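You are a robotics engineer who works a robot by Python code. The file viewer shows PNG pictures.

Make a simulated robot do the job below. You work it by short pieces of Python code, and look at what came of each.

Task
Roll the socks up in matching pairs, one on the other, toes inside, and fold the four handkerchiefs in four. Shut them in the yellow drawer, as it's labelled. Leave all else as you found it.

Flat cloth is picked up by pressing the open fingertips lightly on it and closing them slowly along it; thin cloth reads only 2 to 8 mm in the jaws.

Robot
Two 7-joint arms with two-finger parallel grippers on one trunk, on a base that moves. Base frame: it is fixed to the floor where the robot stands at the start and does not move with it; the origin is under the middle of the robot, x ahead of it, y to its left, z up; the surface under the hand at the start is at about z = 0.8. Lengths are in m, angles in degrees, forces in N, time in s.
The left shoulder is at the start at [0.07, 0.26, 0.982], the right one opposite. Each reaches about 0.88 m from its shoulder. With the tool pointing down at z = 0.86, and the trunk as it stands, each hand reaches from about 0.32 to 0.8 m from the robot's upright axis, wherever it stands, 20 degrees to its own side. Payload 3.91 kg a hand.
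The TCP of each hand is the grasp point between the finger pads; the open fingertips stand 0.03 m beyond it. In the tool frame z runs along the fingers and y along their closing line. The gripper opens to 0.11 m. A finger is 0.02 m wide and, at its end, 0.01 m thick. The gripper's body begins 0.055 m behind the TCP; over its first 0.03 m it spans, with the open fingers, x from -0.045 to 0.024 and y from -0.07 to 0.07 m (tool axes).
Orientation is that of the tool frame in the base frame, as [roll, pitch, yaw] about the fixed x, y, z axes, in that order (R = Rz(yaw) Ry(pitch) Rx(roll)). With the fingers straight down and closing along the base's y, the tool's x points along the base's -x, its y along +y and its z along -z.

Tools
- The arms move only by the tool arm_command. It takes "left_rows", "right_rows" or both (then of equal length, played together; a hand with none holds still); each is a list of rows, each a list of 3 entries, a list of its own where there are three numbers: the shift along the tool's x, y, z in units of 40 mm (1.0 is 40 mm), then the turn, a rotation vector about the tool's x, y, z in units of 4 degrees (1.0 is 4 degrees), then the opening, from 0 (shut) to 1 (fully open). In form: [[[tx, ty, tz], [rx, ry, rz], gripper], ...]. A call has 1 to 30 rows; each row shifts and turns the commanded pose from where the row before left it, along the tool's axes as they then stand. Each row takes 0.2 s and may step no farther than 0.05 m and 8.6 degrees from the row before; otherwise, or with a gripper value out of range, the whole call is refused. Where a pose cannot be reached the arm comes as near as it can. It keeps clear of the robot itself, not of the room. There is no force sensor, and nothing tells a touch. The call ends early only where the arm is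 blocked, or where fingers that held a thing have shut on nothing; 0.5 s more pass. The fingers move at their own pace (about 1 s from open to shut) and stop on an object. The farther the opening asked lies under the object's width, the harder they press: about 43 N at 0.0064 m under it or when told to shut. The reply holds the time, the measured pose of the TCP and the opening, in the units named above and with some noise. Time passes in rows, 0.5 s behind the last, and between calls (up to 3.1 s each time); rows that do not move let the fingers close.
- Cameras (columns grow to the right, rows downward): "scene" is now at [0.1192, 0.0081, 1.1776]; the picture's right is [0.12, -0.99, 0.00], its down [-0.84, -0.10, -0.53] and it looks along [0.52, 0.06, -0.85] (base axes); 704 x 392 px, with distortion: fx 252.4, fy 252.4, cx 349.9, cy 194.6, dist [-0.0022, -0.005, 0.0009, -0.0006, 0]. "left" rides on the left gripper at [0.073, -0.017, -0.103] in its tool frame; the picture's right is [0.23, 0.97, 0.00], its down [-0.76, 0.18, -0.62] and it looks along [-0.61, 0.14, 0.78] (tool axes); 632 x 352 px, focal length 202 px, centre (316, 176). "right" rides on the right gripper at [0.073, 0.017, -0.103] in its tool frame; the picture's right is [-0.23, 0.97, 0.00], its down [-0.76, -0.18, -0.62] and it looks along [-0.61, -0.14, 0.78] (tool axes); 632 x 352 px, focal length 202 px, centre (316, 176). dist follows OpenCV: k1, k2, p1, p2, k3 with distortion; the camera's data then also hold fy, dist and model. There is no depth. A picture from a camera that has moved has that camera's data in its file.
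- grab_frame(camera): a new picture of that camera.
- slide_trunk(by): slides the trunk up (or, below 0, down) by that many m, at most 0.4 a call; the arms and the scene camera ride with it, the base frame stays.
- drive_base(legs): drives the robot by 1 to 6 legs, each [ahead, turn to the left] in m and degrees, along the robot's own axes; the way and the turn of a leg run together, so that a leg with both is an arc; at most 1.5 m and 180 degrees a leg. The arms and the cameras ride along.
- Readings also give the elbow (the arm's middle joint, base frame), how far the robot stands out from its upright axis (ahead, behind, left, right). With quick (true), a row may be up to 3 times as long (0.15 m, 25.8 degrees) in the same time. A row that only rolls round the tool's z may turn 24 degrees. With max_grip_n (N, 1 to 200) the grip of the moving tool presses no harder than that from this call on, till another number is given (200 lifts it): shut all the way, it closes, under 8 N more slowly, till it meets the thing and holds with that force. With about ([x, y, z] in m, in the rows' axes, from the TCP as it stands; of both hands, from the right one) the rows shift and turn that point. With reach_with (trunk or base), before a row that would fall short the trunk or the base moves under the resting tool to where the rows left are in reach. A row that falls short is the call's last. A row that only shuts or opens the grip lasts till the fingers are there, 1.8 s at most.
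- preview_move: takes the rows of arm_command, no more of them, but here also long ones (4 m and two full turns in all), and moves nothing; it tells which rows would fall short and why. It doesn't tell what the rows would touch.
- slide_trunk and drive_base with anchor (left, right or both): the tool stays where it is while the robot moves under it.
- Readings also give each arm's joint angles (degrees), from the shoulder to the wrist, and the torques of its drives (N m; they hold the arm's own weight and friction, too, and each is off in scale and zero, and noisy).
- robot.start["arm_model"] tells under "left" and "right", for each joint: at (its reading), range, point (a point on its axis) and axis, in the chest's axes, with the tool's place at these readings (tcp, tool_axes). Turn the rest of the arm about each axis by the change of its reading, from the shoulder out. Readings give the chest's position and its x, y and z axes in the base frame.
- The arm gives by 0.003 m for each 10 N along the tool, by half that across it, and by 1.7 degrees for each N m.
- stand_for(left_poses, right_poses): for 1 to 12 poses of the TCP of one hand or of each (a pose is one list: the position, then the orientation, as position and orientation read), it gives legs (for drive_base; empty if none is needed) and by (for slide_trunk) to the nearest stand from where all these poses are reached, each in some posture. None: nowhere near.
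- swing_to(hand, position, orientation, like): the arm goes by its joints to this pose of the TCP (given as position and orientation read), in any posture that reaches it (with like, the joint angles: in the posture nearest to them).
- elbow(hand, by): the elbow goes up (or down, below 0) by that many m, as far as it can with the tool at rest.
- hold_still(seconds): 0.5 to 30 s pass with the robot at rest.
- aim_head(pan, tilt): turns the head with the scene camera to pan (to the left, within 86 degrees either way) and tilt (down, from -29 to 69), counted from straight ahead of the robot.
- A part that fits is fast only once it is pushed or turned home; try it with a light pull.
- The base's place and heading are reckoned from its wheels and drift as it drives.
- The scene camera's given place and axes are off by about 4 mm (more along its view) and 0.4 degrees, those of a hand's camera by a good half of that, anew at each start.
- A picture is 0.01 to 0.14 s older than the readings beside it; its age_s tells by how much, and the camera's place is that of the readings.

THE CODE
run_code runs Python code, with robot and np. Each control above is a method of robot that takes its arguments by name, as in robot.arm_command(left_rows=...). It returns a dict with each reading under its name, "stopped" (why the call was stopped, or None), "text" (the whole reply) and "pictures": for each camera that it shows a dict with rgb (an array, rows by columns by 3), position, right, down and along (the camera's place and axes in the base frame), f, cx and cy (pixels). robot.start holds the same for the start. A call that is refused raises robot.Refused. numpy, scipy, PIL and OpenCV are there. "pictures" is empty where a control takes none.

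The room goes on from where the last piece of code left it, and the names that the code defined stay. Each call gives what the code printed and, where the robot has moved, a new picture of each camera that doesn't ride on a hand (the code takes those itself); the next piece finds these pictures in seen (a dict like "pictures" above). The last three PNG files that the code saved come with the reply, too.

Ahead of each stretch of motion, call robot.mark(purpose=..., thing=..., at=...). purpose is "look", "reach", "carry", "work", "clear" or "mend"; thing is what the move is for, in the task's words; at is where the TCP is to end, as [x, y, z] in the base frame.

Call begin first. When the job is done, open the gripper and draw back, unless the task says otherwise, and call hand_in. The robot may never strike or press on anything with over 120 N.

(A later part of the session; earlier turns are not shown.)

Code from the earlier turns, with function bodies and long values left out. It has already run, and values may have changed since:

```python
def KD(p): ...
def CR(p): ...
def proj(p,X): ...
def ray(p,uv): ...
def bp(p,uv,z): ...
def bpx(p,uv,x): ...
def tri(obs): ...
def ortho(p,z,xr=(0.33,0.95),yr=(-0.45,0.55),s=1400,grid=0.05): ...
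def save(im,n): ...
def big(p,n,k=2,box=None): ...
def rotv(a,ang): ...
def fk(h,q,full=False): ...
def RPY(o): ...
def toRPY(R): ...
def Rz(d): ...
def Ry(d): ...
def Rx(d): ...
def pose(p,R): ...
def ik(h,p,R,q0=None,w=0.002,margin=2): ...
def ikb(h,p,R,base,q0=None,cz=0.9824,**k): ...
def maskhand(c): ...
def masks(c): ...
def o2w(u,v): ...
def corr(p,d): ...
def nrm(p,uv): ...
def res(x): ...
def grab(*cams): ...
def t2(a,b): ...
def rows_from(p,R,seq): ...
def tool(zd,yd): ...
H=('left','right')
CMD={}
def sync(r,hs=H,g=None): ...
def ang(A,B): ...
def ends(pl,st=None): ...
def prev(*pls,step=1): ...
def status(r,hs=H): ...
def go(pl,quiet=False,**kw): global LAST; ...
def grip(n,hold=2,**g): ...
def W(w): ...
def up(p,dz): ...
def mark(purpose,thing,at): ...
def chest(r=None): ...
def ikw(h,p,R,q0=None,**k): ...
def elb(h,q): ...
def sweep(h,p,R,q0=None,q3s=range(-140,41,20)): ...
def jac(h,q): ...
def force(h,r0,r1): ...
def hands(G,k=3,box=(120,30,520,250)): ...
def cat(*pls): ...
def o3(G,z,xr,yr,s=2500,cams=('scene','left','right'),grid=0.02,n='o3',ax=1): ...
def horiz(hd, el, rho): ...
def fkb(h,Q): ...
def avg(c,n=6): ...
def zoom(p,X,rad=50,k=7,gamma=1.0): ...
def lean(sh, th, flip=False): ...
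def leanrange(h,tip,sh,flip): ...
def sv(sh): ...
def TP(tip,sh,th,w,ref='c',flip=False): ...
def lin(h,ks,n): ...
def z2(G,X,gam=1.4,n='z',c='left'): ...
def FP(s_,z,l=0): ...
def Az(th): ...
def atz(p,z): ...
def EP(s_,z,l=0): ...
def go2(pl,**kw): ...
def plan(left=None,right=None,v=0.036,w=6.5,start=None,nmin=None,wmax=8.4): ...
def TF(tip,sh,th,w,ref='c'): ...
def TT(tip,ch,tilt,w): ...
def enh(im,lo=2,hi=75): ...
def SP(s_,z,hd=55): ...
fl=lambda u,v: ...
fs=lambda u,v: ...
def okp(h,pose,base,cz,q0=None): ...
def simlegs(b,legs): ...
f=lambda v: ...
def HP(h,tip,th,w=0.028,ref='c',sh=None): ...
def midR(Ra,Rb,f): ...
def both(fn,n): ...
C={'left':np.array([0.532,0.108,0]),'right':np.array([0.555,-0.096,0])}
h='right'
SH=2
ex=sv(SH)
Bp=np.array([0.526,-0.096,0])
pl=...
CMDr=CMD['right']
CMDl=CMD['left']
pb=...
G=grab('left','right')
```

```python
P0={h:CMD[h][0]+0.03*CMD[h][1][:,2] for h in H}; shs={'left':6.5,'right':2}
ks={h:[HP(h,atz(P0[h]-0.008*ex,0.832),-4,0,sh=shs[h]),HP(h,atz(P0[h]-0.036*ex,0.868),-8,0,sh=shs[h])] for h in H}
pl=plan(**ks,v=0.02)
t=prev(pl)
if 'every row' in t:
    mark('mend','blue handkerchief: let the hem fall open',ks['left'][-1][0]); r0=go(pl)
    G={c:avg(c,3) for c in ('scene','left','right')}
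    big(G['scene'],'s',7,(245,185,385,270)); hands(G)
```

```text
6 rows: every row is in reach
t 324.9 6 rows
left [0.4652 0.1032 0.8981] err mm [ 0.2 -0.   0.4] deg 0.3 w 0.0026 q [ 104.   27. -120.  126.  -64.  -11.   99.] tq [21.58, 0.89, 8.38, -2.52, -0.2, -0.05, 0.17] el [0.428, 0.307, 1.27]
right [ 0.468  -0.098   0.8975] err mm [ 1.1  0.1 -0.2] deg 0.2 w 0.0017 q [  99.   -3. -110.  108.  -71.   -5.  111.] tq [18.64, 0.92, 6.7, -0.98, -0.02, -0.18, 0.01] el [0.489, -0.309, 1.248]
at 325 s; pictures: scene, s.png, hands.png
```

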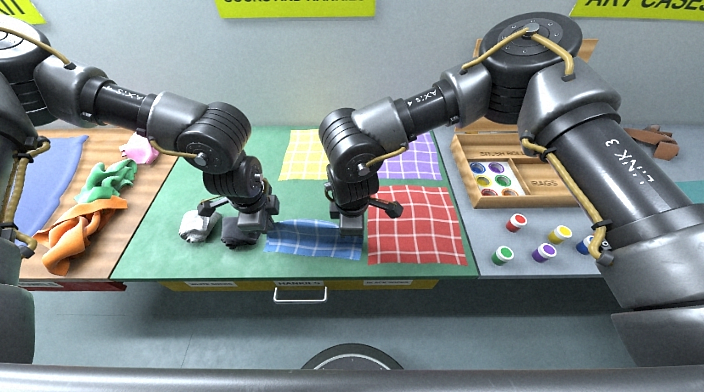

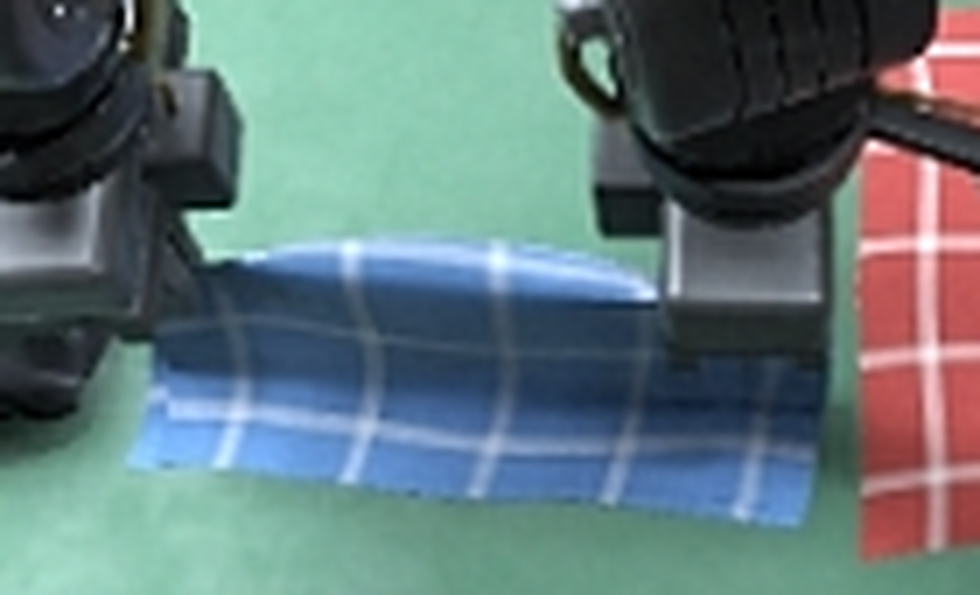

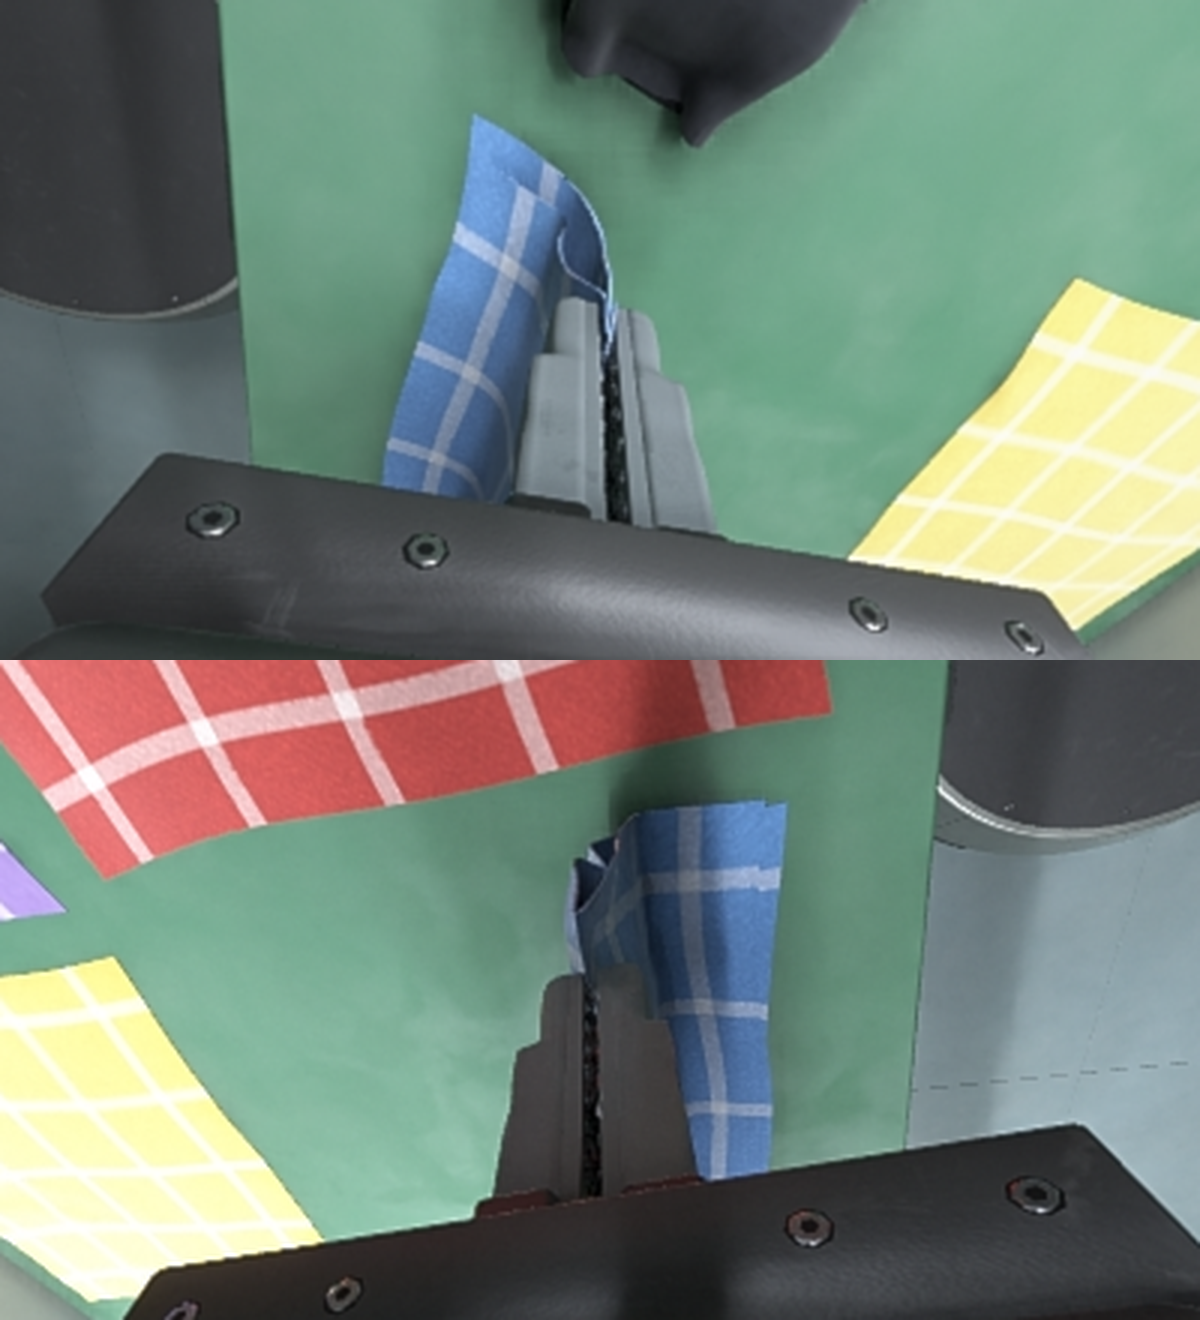

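```python
print(bp(G['scene'],(245+130/7,185+468/7),0.7985).round(3),bp(G['scene'],(245+803/7,185+526/7),0.7985).round(3))
T={'left':np.array([0.545,0.100,0]),'right':np.array([0.515,-0.102,0])}; SH=-3; ex=sv(SH); ey=sv(SH+90)
ks={h:[HP(h,T[h]-0.025*ex+[0,0,0.842],6,0,sh=(SH+shs[h])/2),HP(h,T[h]+[0,0,0.809],18,0)] for h in H}
pa=plan(**ks,v=0.02)
ks={h:[HP(h,T[h]+[0,0,0.810],16,0.026,'B'),HP(h,T[h]+0.02*ex+[0,0,0.83],12,0.04,'B'),HP(h,T[h]+0.025*ex+[0,0,0.865],4,0.04,'B')] for h in H}
pb=plan(**ks,v=0.02,start=ends(pa))
t=prev(pa,pb)
if 'every row' in t:
    mark('mend','blue handkerchief: lay it flat again',pa['left'][-1][0]); r0=go(pa)
    G=grab('left','right'); hands(G)
    mark('clear','blue handkerchief',pb['left'][-1][0]); r0=go(pb)
    G={c:avg(c,2) for c in ('scene','left','right')}
    o3(G,0.7995,(0.37,0.62),(-0.16,0.16),s=1700,cams=('scene','left','right'),grid=0.02)
```

```text
[0.431 0.127 0.798] [ 0.422 -0.121  0.798]
13 rows: every row is in reach
t 327.1 7 rows
left [0.554  0.0995 0.8377] err mm [-0.3 -0.   0.2] deg 0.2 w 0.0026 q [  95.   13. -126.   76.  -66.   28.   56.] tq [26.65, 2.36, 7.09, -3.62, -0.65, 0.33, 0.12] el [0.464, 0.222, 1.212]
right [ 0.5248 -0.1016  0.8376] err mm [0.5 0.9 0.1] deg 0.2 w 0.0017 q [  90.   -5. -115.   70.  -69.   26.   81.] tq [21.92, 1.19, 6.17, -1.43, -0.39, 0.18, 0.08] el [0.49, -0.299, 1.184]
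t 328.7 6 rows
left [0.5522 0.0998 0.8964] err mm [0.1 0.2 0.1] deg 0.2 w 0.0403 q [ 102.   22. -120.   96.  -65.   12.   68.] tq [25.43, 1.22, 8.96, -3.67, -0.26, 0.32, 0.1] el [0.444, 0.274, 1.26]
right [ 0.5228 -0.1018  0.8956] err mm [ 0.7  0.6 -0.7] deg 0.3 w 0.0406 q [  96.   -1. -109.   88.  -71.   11.   95.] tq [21.26, 1.26, 6.55, -1.42, 0.02, 0.18, 0.02] el [0.493, -0.323, 1.233]
at 329 s; pictures: scene, hands.png, o3.png
```

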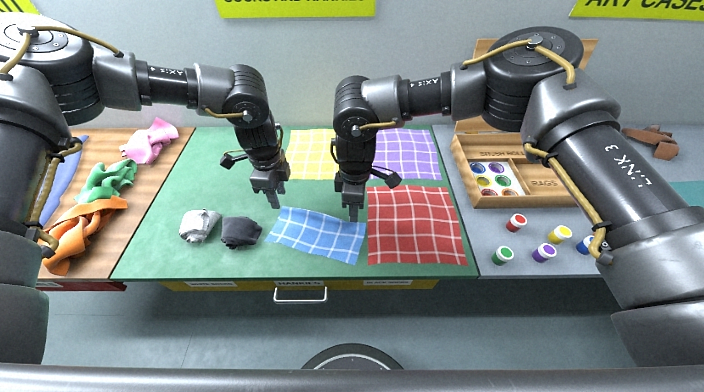

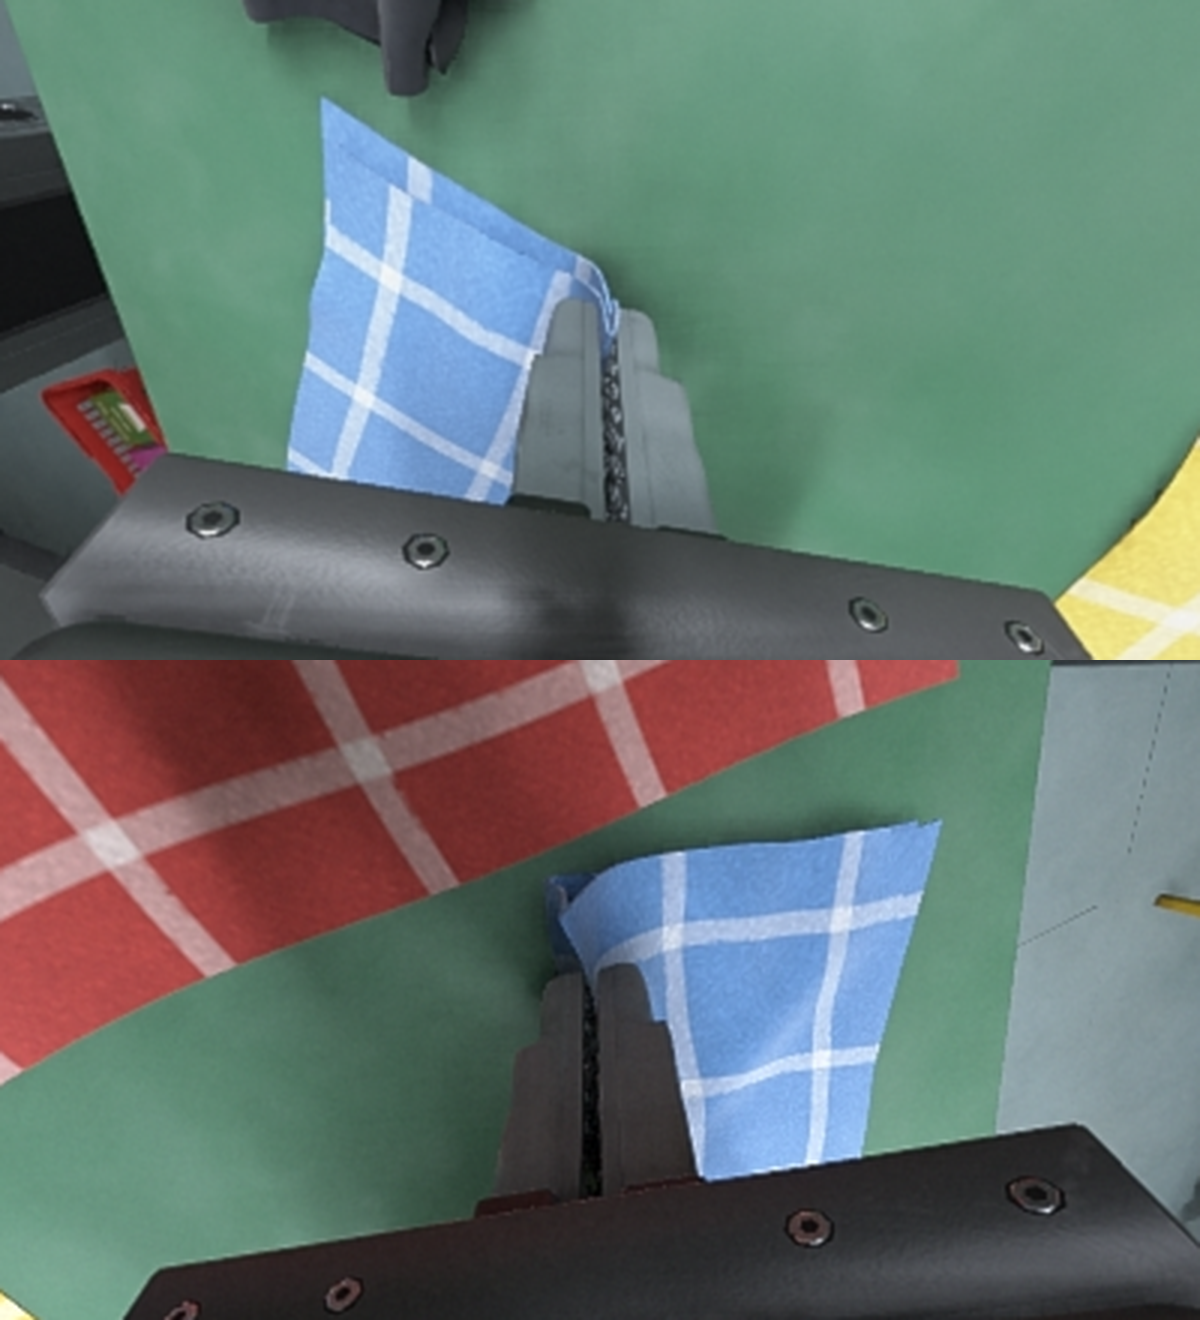

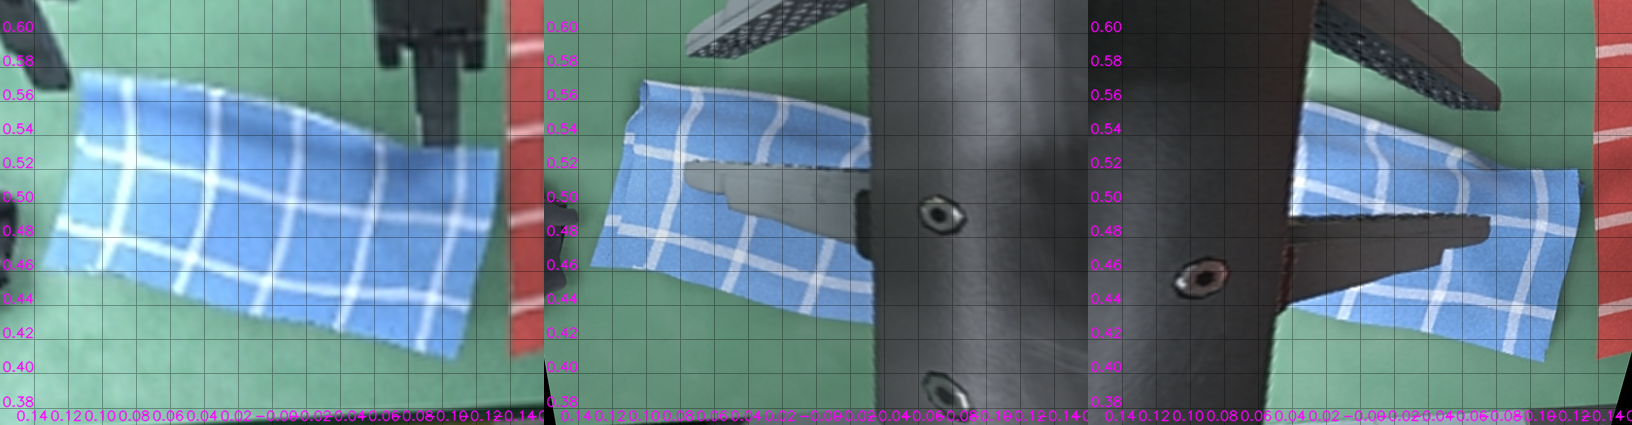

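```python
Cb=np.array([0.491,-0.001,0]); sb=77.5
kL=[(CMD['left'][0]+[-0.03,-0.05,0.005],midR(CMD['left'][1],TF(Cb,sb,0,0.04)[1],0.7),W(0.04)),TF(Cb+[0,0,0.824],sb,0,0.04)]
SH=2.5; ex=sv(SH); ey=sv(SH+90)
kR=[HP('right',[0.50,-0.26,0.885],0,0.036),HP('right',[0.46,-0.37,0.875],0,0.034)]
pl=plan(left=kL,right=kR)
t=prev(pl)
if 'every row' in t:
    mark('reach','blue handkerchief, middle',kL[-1][0]); r0=go(pl)
    G={c:avg(c,2) for c in ('scene','left','right')}
    o3(G,0.7995,(0.37,0.62),(-0.16,0.16),s=2200,cams=('scene','left'),grid=0.02)
```

```text
17 rows: every row is in reach
t 332.6 17 rows
left [ 0.491  -0.0015  0.8539] err mm [-0.  -0.5 -0.1] deg 0.2 w 0.0403 q [ 102.    8. -127.  107.  -53.    1.   -9.] tq [23.94, 2.59, 8.74, -3.1, -0.21, 0.2, 0.08] el [0.465, 0.186, 1.261]
right [ 0.4606 -0.3696  0.9055] err mm [0.6 0.4 0.5] deg 0.3 w 0.0347 q [ 103.   40. -117.  128.  -69.   -3.   85.] tq [17.32, -2.38, 6.03, -0.36, -0.06, 0.05, 0.05] el [0.43, -0.587, 1.256]
at 333 s; pictures: scene, o3.png
```

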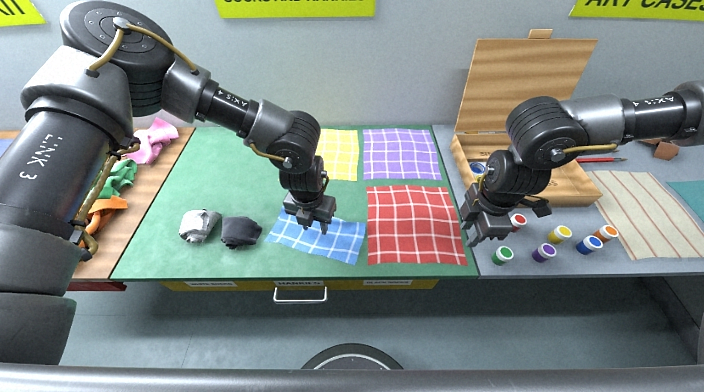

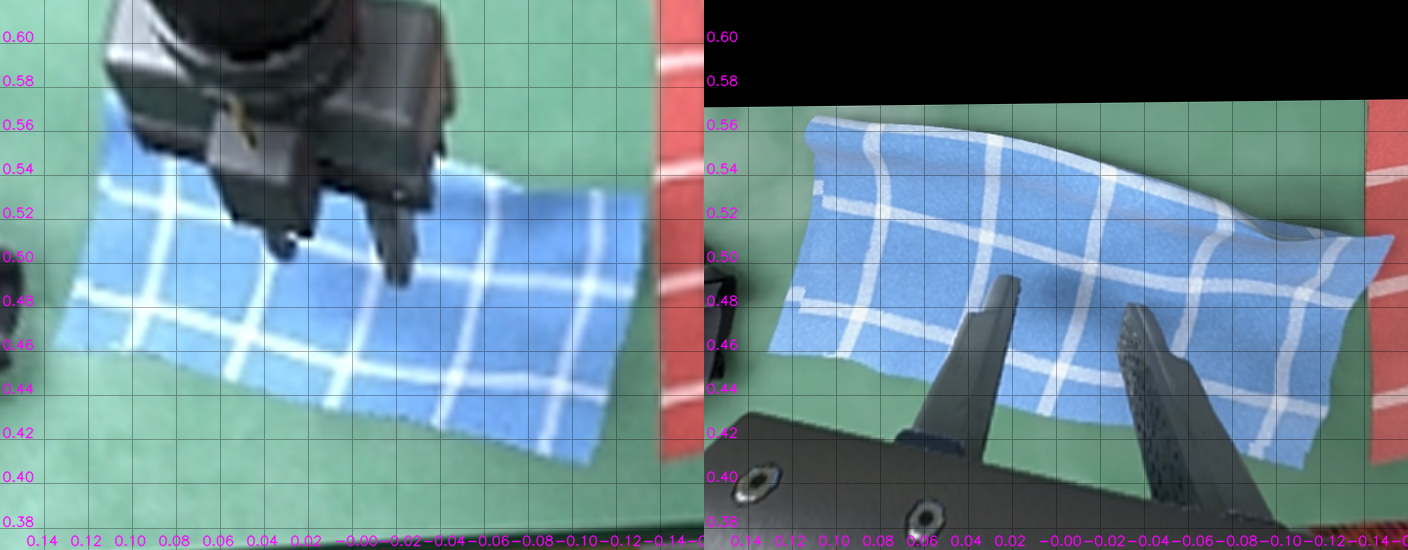

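```python
Cb=np.array([0.488,-0.004,0]); h='left'
pa=lin(h,[TF(Cb+[0,0,0.808],sb,0,0.04),TF(Cb+[0,0,0.8008],sb,0,0.04)],[2,3])
mark('reach','blue handkerchief, middle',pa[h][-1][0]); r1=go(pa)
G1=grab('left')
pb=grip(8,1,left=0.0); mark('work','blue handkerchief: pinch the middle',pa[h][-1][0]); r2=go(pb)
G=grab('left','scene'); save(np.hstack([zoom(G1['left'],Cb+[0,0,.8],140,3),zoom(G['left'],Cb+[0,0,.8],140,3)]),'z')
```

```text
t 334.1 5 rows
left [ 0.4881 -0.0043  0.8317] err mm [ 0.1 -0.3  0.9] deg 0.2 w 0.0403 q [  99.    8. -126.  106.  -54.   -1.  -10.] tq [22.68, 1.97, 8.16, -3.0, -0.19, -0.03, 0.12] el [0.468, 0.186, 1.234]
t 338.1 9 rows
left [ 0.4881 -0.0042  0.8318] err mm [ 0.1 -0.2  1. ] deg 0.1 w 0.0017 q [  99.    8. -126.  106.  -54.   -1.  -10.] tq [23.65, 2.21, 8.37, -2.85, -0.13, 0.08, 0.13] el [0.468, 0.186, 1.235]
box (172, 1, 452, 281) k 3
box (173, 1, 453, 281) k 3
at 338 s; pictures: scene, z.png
```

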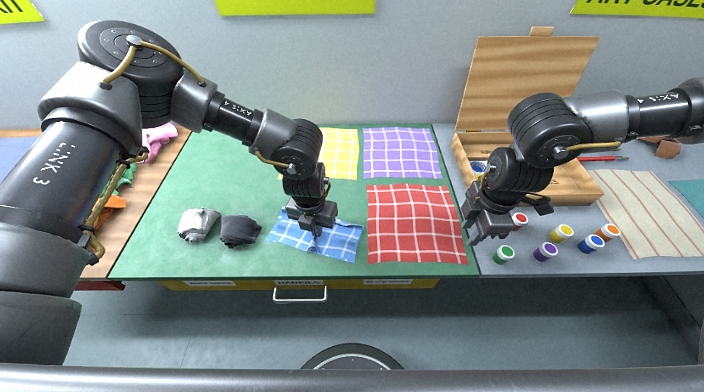

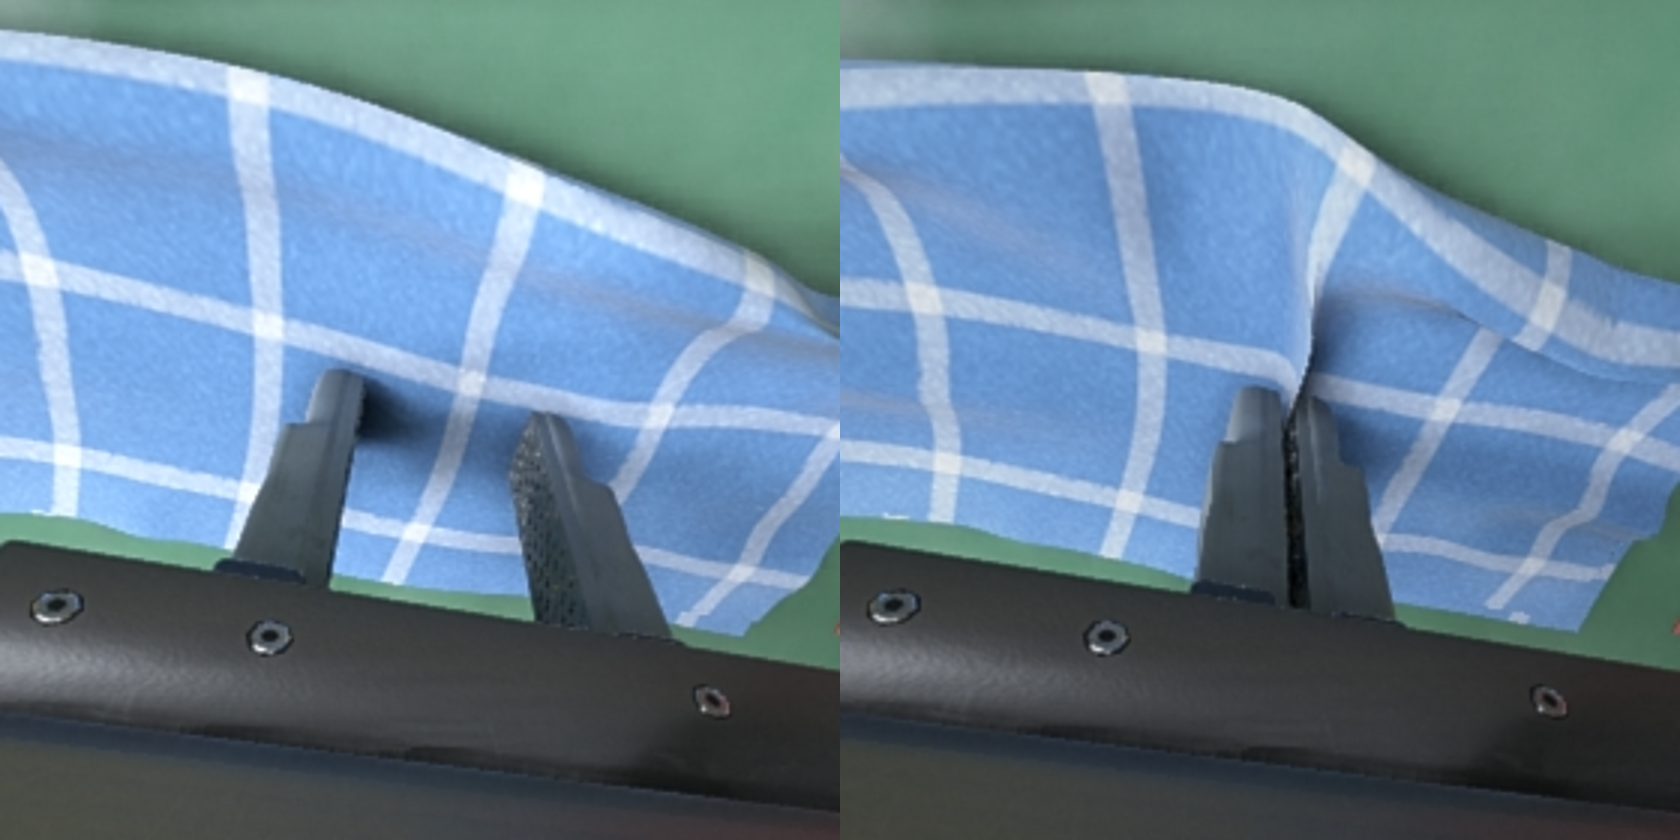

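```python
G={c:avg(c,4) for c in ('scene','left')}
o3(G,0.7995,(0.37,0.62),(-0.16,0.16),s=2200,cams=('scene','left'),grid=0.02); big(G['left'],'l',2)
```

```text
at 338 s; pictures: o3.png, l.png
```

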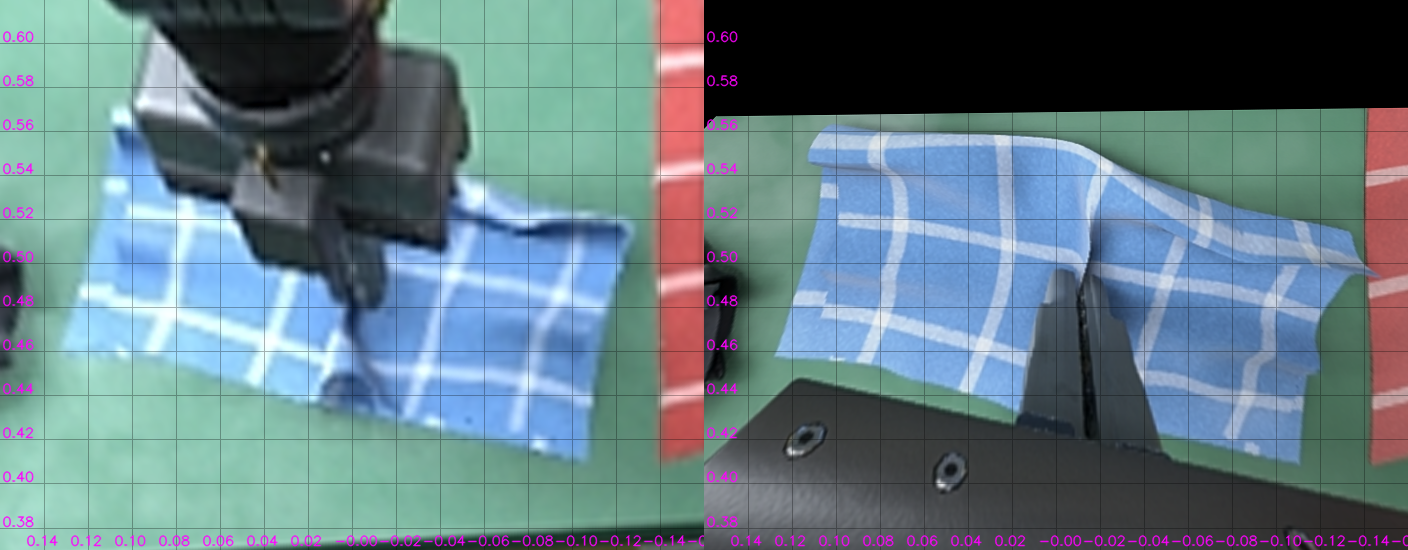

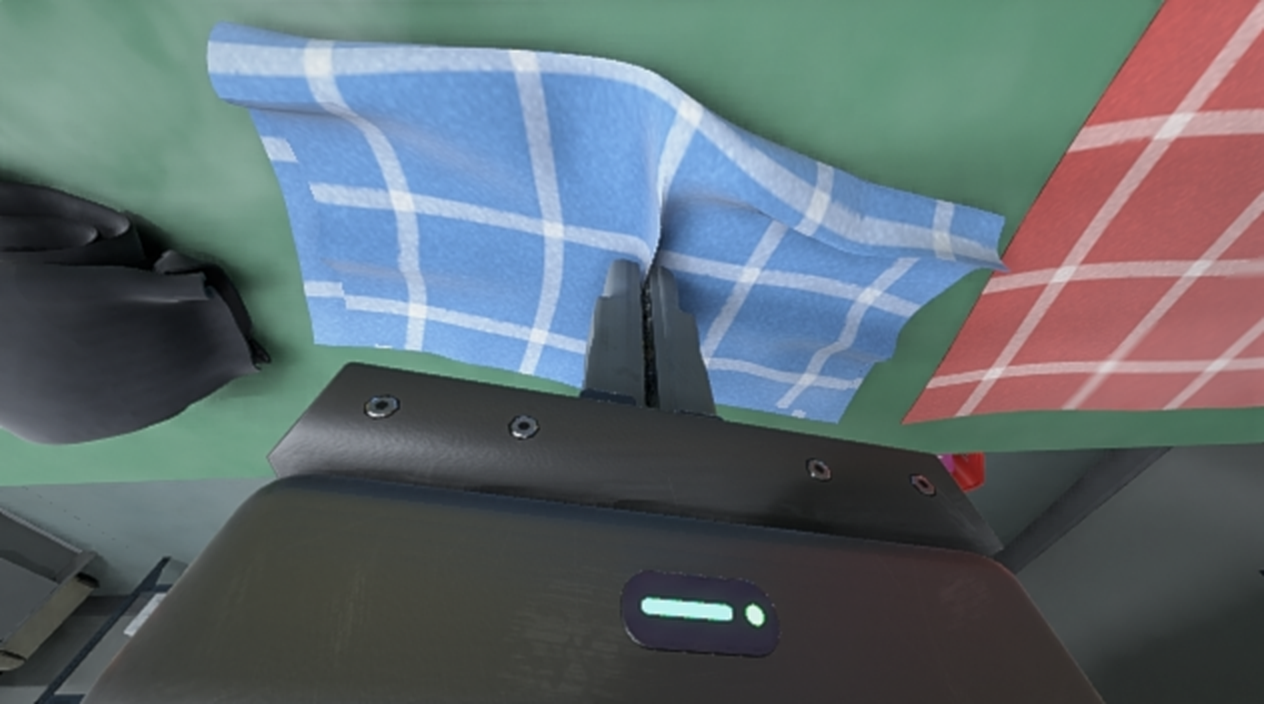

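```python
h='left'
pa=lin(h,[TF(Cb+[0,0,0.8012],sb,0,0.030),TF(Cb+[0,0,0.808],sb,0,0.036),TF(Cb+[0,0,0.812],sb,0,0.08)],[5,2,3])
mark('mend','blue handkerchief: take both layers',pa[h][-1][0]); r1=go(pa)
G={c:avg(c,3) for c in ('scene','left')}
o3(G,0.7995,(0.37,0.62),(-0.16,0.16),s=2200,cams=('scene','left'),grid=0.02)
```

```text
t 351.0 10 rows
left [ 0.4878 -0.0042  0.8428] err mm [-0.2 -0.2  0.8] deg 0.0 w 0.0802 q [ 100.    8. -125.  107.  -55.    0.   -9.] tq [23.79, 3.08, 8.71, -3.13, -0.21, 0.2, 0.09] el [0.467, 0.188, 1.243]
at 351 s; pictures: scene, o3.png
```

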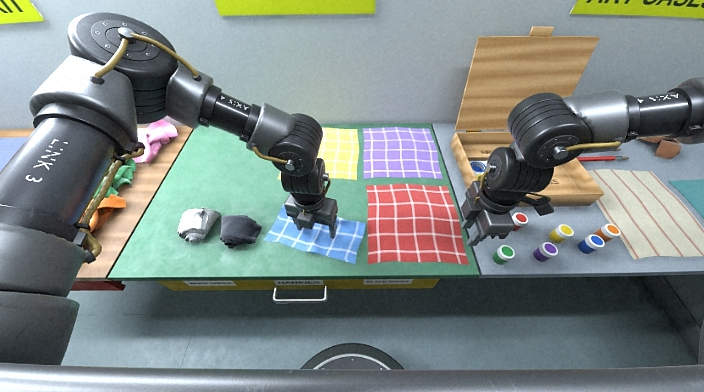

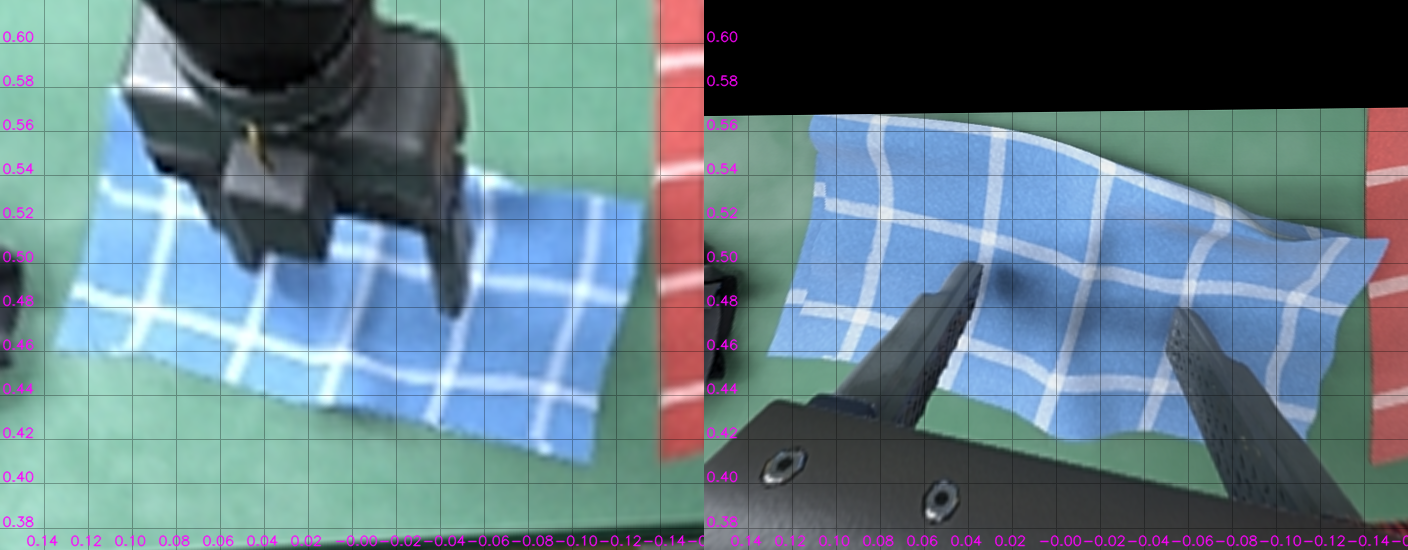

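```python
h='left'
pa=lin(h,[TF(Cb+[0,0,0.8003],sb,0,0.08)],[3])
mark('work','blue handkerchief: gather its middle',pa[h][-1][0]); r1=go(pa)
pb=grip(4,0,left=W(0.05)); r2=go(pb)
G={c:avg(c,2) for c in ('scene','left')}
o3(G,0.7995,(0.37,0.62),(-0.16,0.16),s=2200,cams=('scene','left'),grid=0.02); big(G['left'],'l',2)
```

```text
t 351.9 3 rows
left [ 0.4878 -0.0045  0.8315] err mm [-0.2 -0.5  1.2] deg 0.0 w 0.0802 q [  99.    8. -126.  106.  -55.   -1.  -10.] tq [21.65, 2.25, 7.55, -3.22, -0.06, -0.1, 0.1] el [0.468, 0.186, 1.233]
t 353.9 4 rows
left [ 0.4876 -0.0047  0.8316] err mm [-0.4 -0.7  1.3] deg 0.0 w 0.0475 q [  99.    8. -126.  106.  -55.   -1.  -10.] tq [22.2, 2.37, 7.67, -2.75, -0.17, 0.08, 0.17] el [0.468, 0.186, 1.233]
at 354 s; pictures: scene, o3.png, l.png
```

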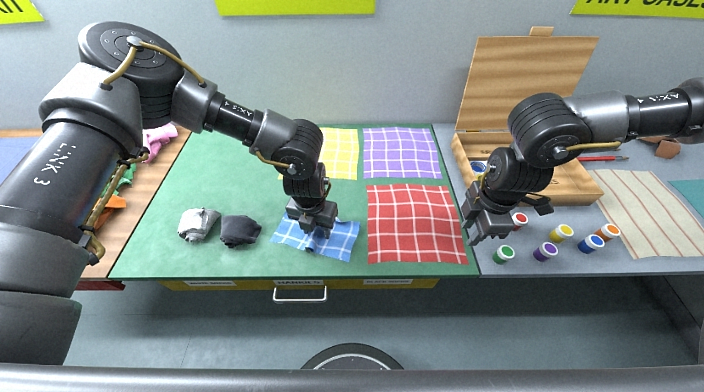

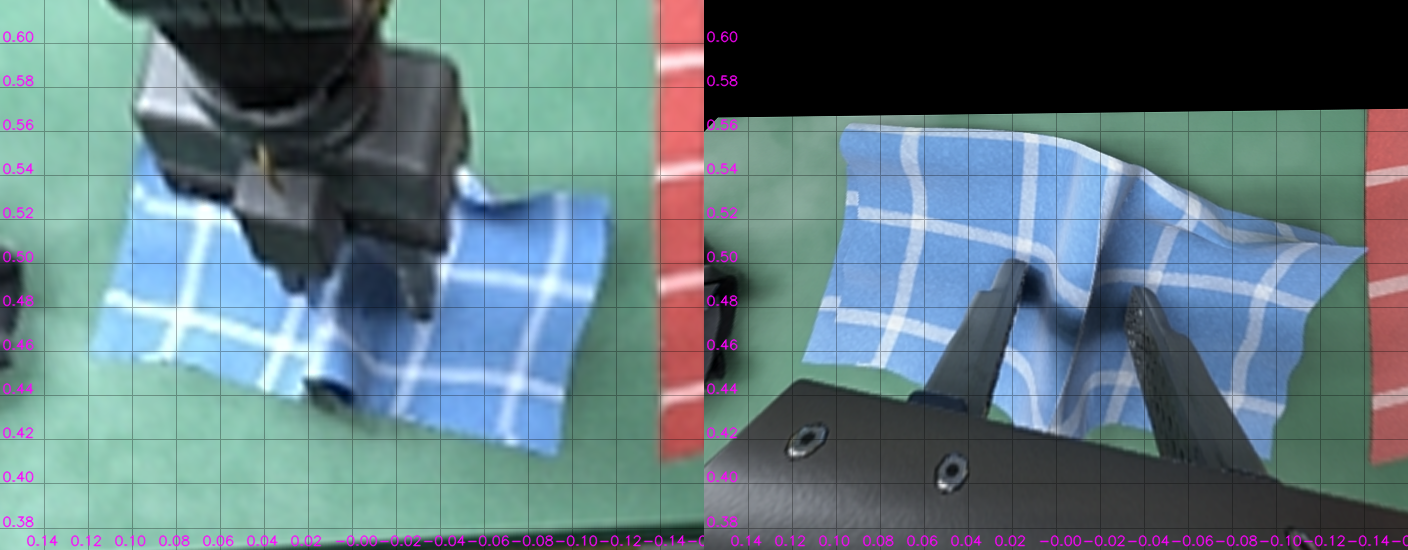

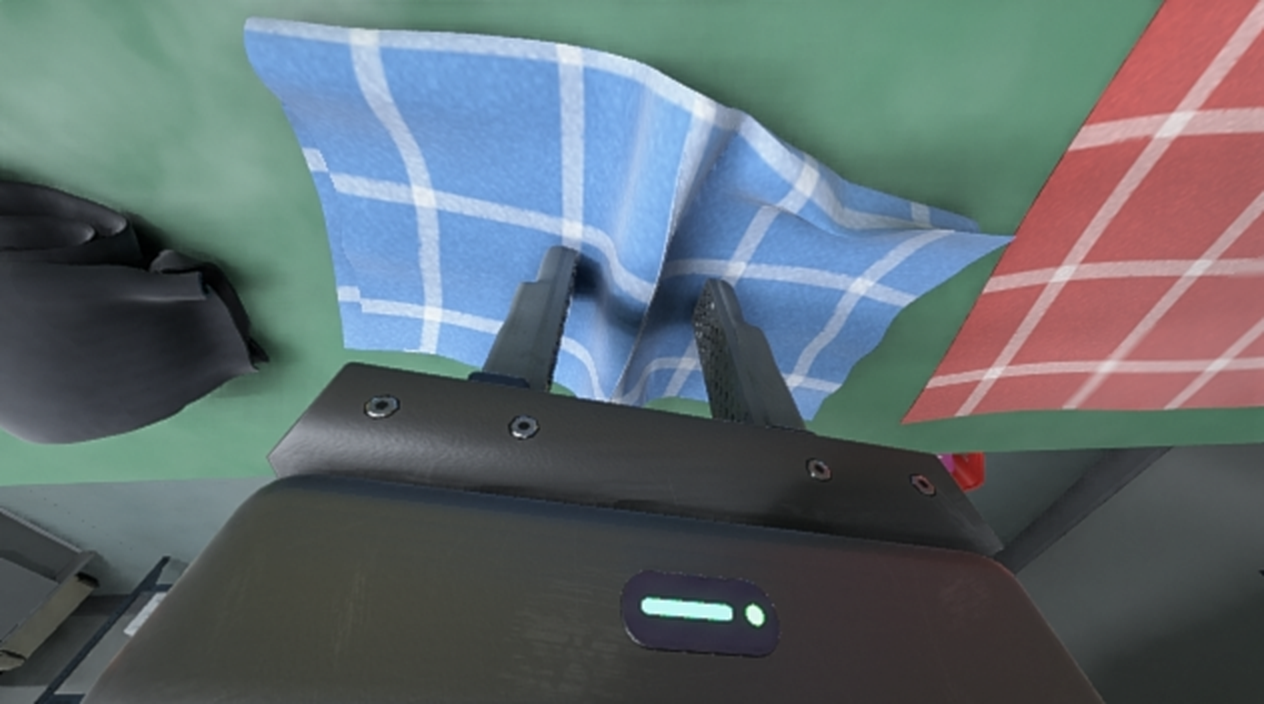

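```python
pb=grip(5,0,left=0.0); r2=go(pb)
G1=grab('left','scene')
pl=plan(left=[TF(Cb+[0,0,0.84],sb,0,0),TF(Cb+[0,0,0.905],sb+4,0,0)],v=0.02)
mark('work','blue handkerchief: second fold',pl[h][-1][0]); r1=go(pl)
G={c:avg(c,2) for c in ('scene','left','right')}
save(np.hstack([zoom(G1['left'],Cb+[0,0,.8],130,3),zoom(G['left'],Cb+[0,0,.87],130,3)]),'z')
save(np.hstack([zoom(G['scene'],Cb+[0,0,.86],50,8),zoom(G['right'],Cb+[0,0,.86],50,8)]),'z2')
```

```text
t 361.1 5 rows
left [ 0.4876 -0.0048  0.8316] err mm [-0.4 -0.8  1.3] deg 0.0 w 0.0026 q [  99.    8. -125.  106.  -55.   -1.  -10.] tq [22.19, 2.35, 7.65, -2.74, -0.15, 0.06, 0.16] el [0.468, 0.186, 1.233]
t 362.9 7 rows
left [ 0.4879 -0.004   0.9359] err mm [-0.1  0.   0.9] deg 0.3 w 0.0026 q [ 111.   11. -119.  113.  -59.   10.   -2.] tq [22.91, 3.77, 8.55, -3.69, -0.23, 0.18, 0.08] el [0.448, 0.203, 1.313]
box (182, 10, 442, 270) k 3
box (183, -7, 443, 252) k 3
box (264, 171, 364, 271) k 8
box (287, 256, 387, 356) k 8
at 364 s; pictures: scene, z.png, z2.png
```

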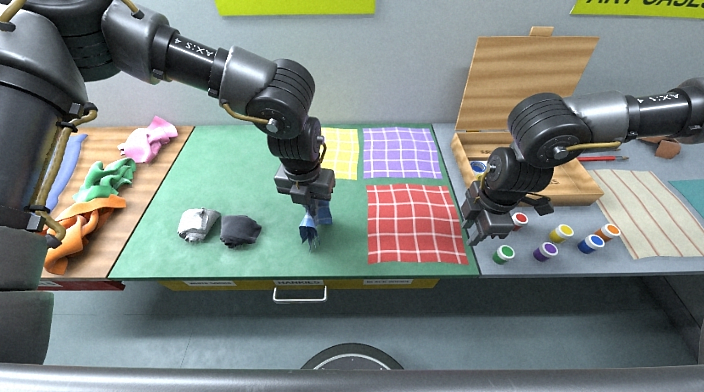

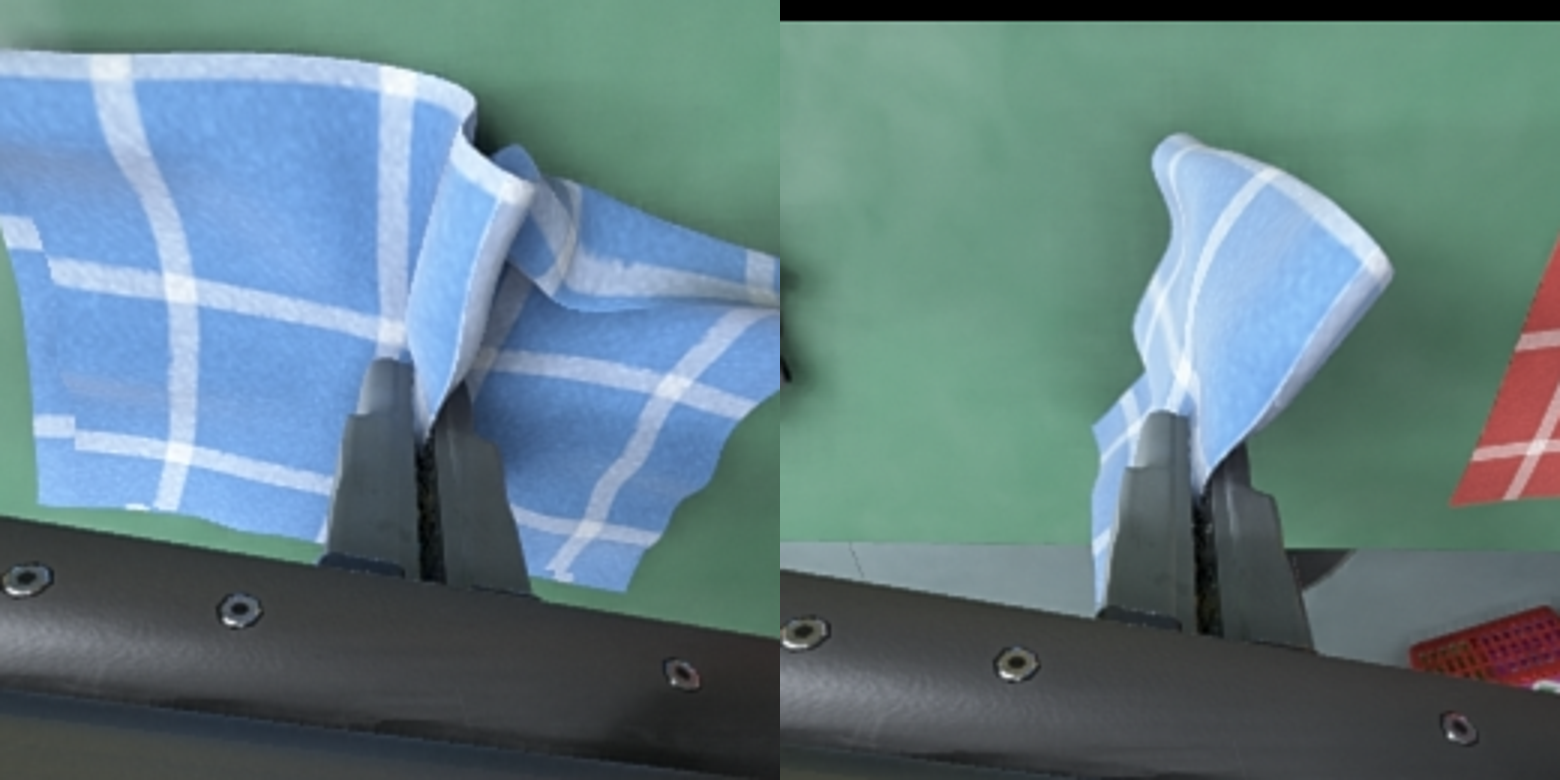

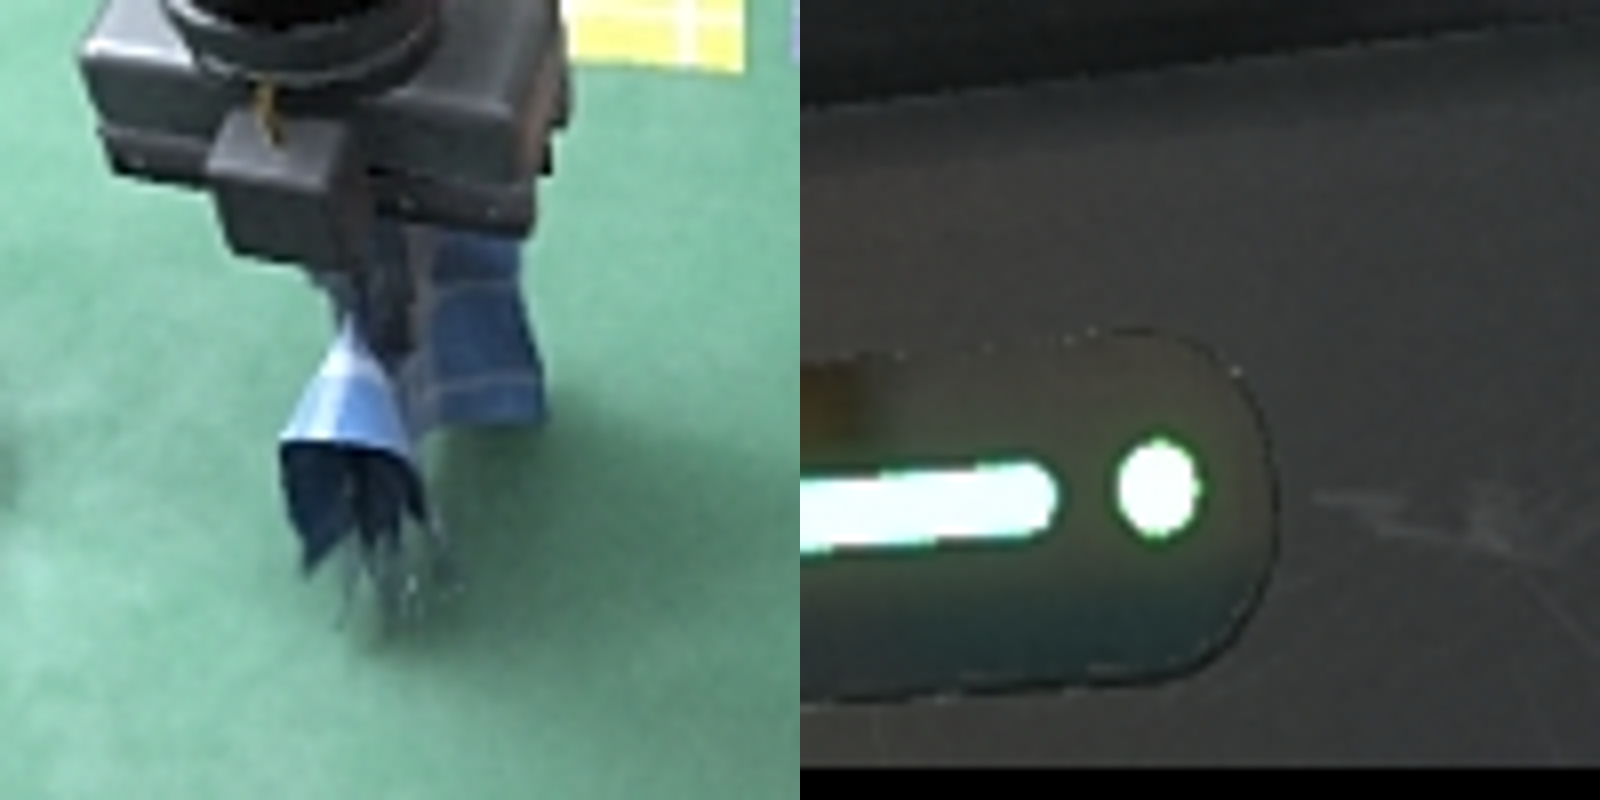

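```python
sb=91; O_=np.array([0.468,-0.112,0])
def LP(s_,z): return O_+sv(sb)*s_+[0,0,z]
ks=[TF(LP(0.04,0.910),86,2,0),TF(LP(0.0,0.902),sb,8,0),TF(LP(0.004,0.889),sb,14,0),TF(LP(0.032,0.876),sb,26,0),TF(LP(0.063,0.845),sb,37,0),TF(LP(0.090,0.812),sb,44,0)]
pa=plan(left=ks,v=0.02)
t=prev(pa)
if 'every row' in t:
    mark('work','blue handkerchief: lay it down folded',ks[-1][0]); r1=go(pa)
    G={c:avg(c,2) for c in ('scene','left')}
    z2(G,LP(0.06,0.81),1.0)
```

```text
15 rows: every row is in reach
t 367.7 15 rows
left [ 0.466  -0.0008  0.8338] err mm [-0.1  0.4  0.2] deg 0.4 w 0.0026 q [  81.   40. -116.  113.  -23.    1.  -28.] tq [19.86, 2.4, 10.14, -0.9, 0.83, 0.5, 0.15] el [0.384, 0.378, 1.135]
box (236, 33, 436, 233) k 4
box (283, 189, 383, 289) k 8
at 368 s; pictures: scene, z.png
```

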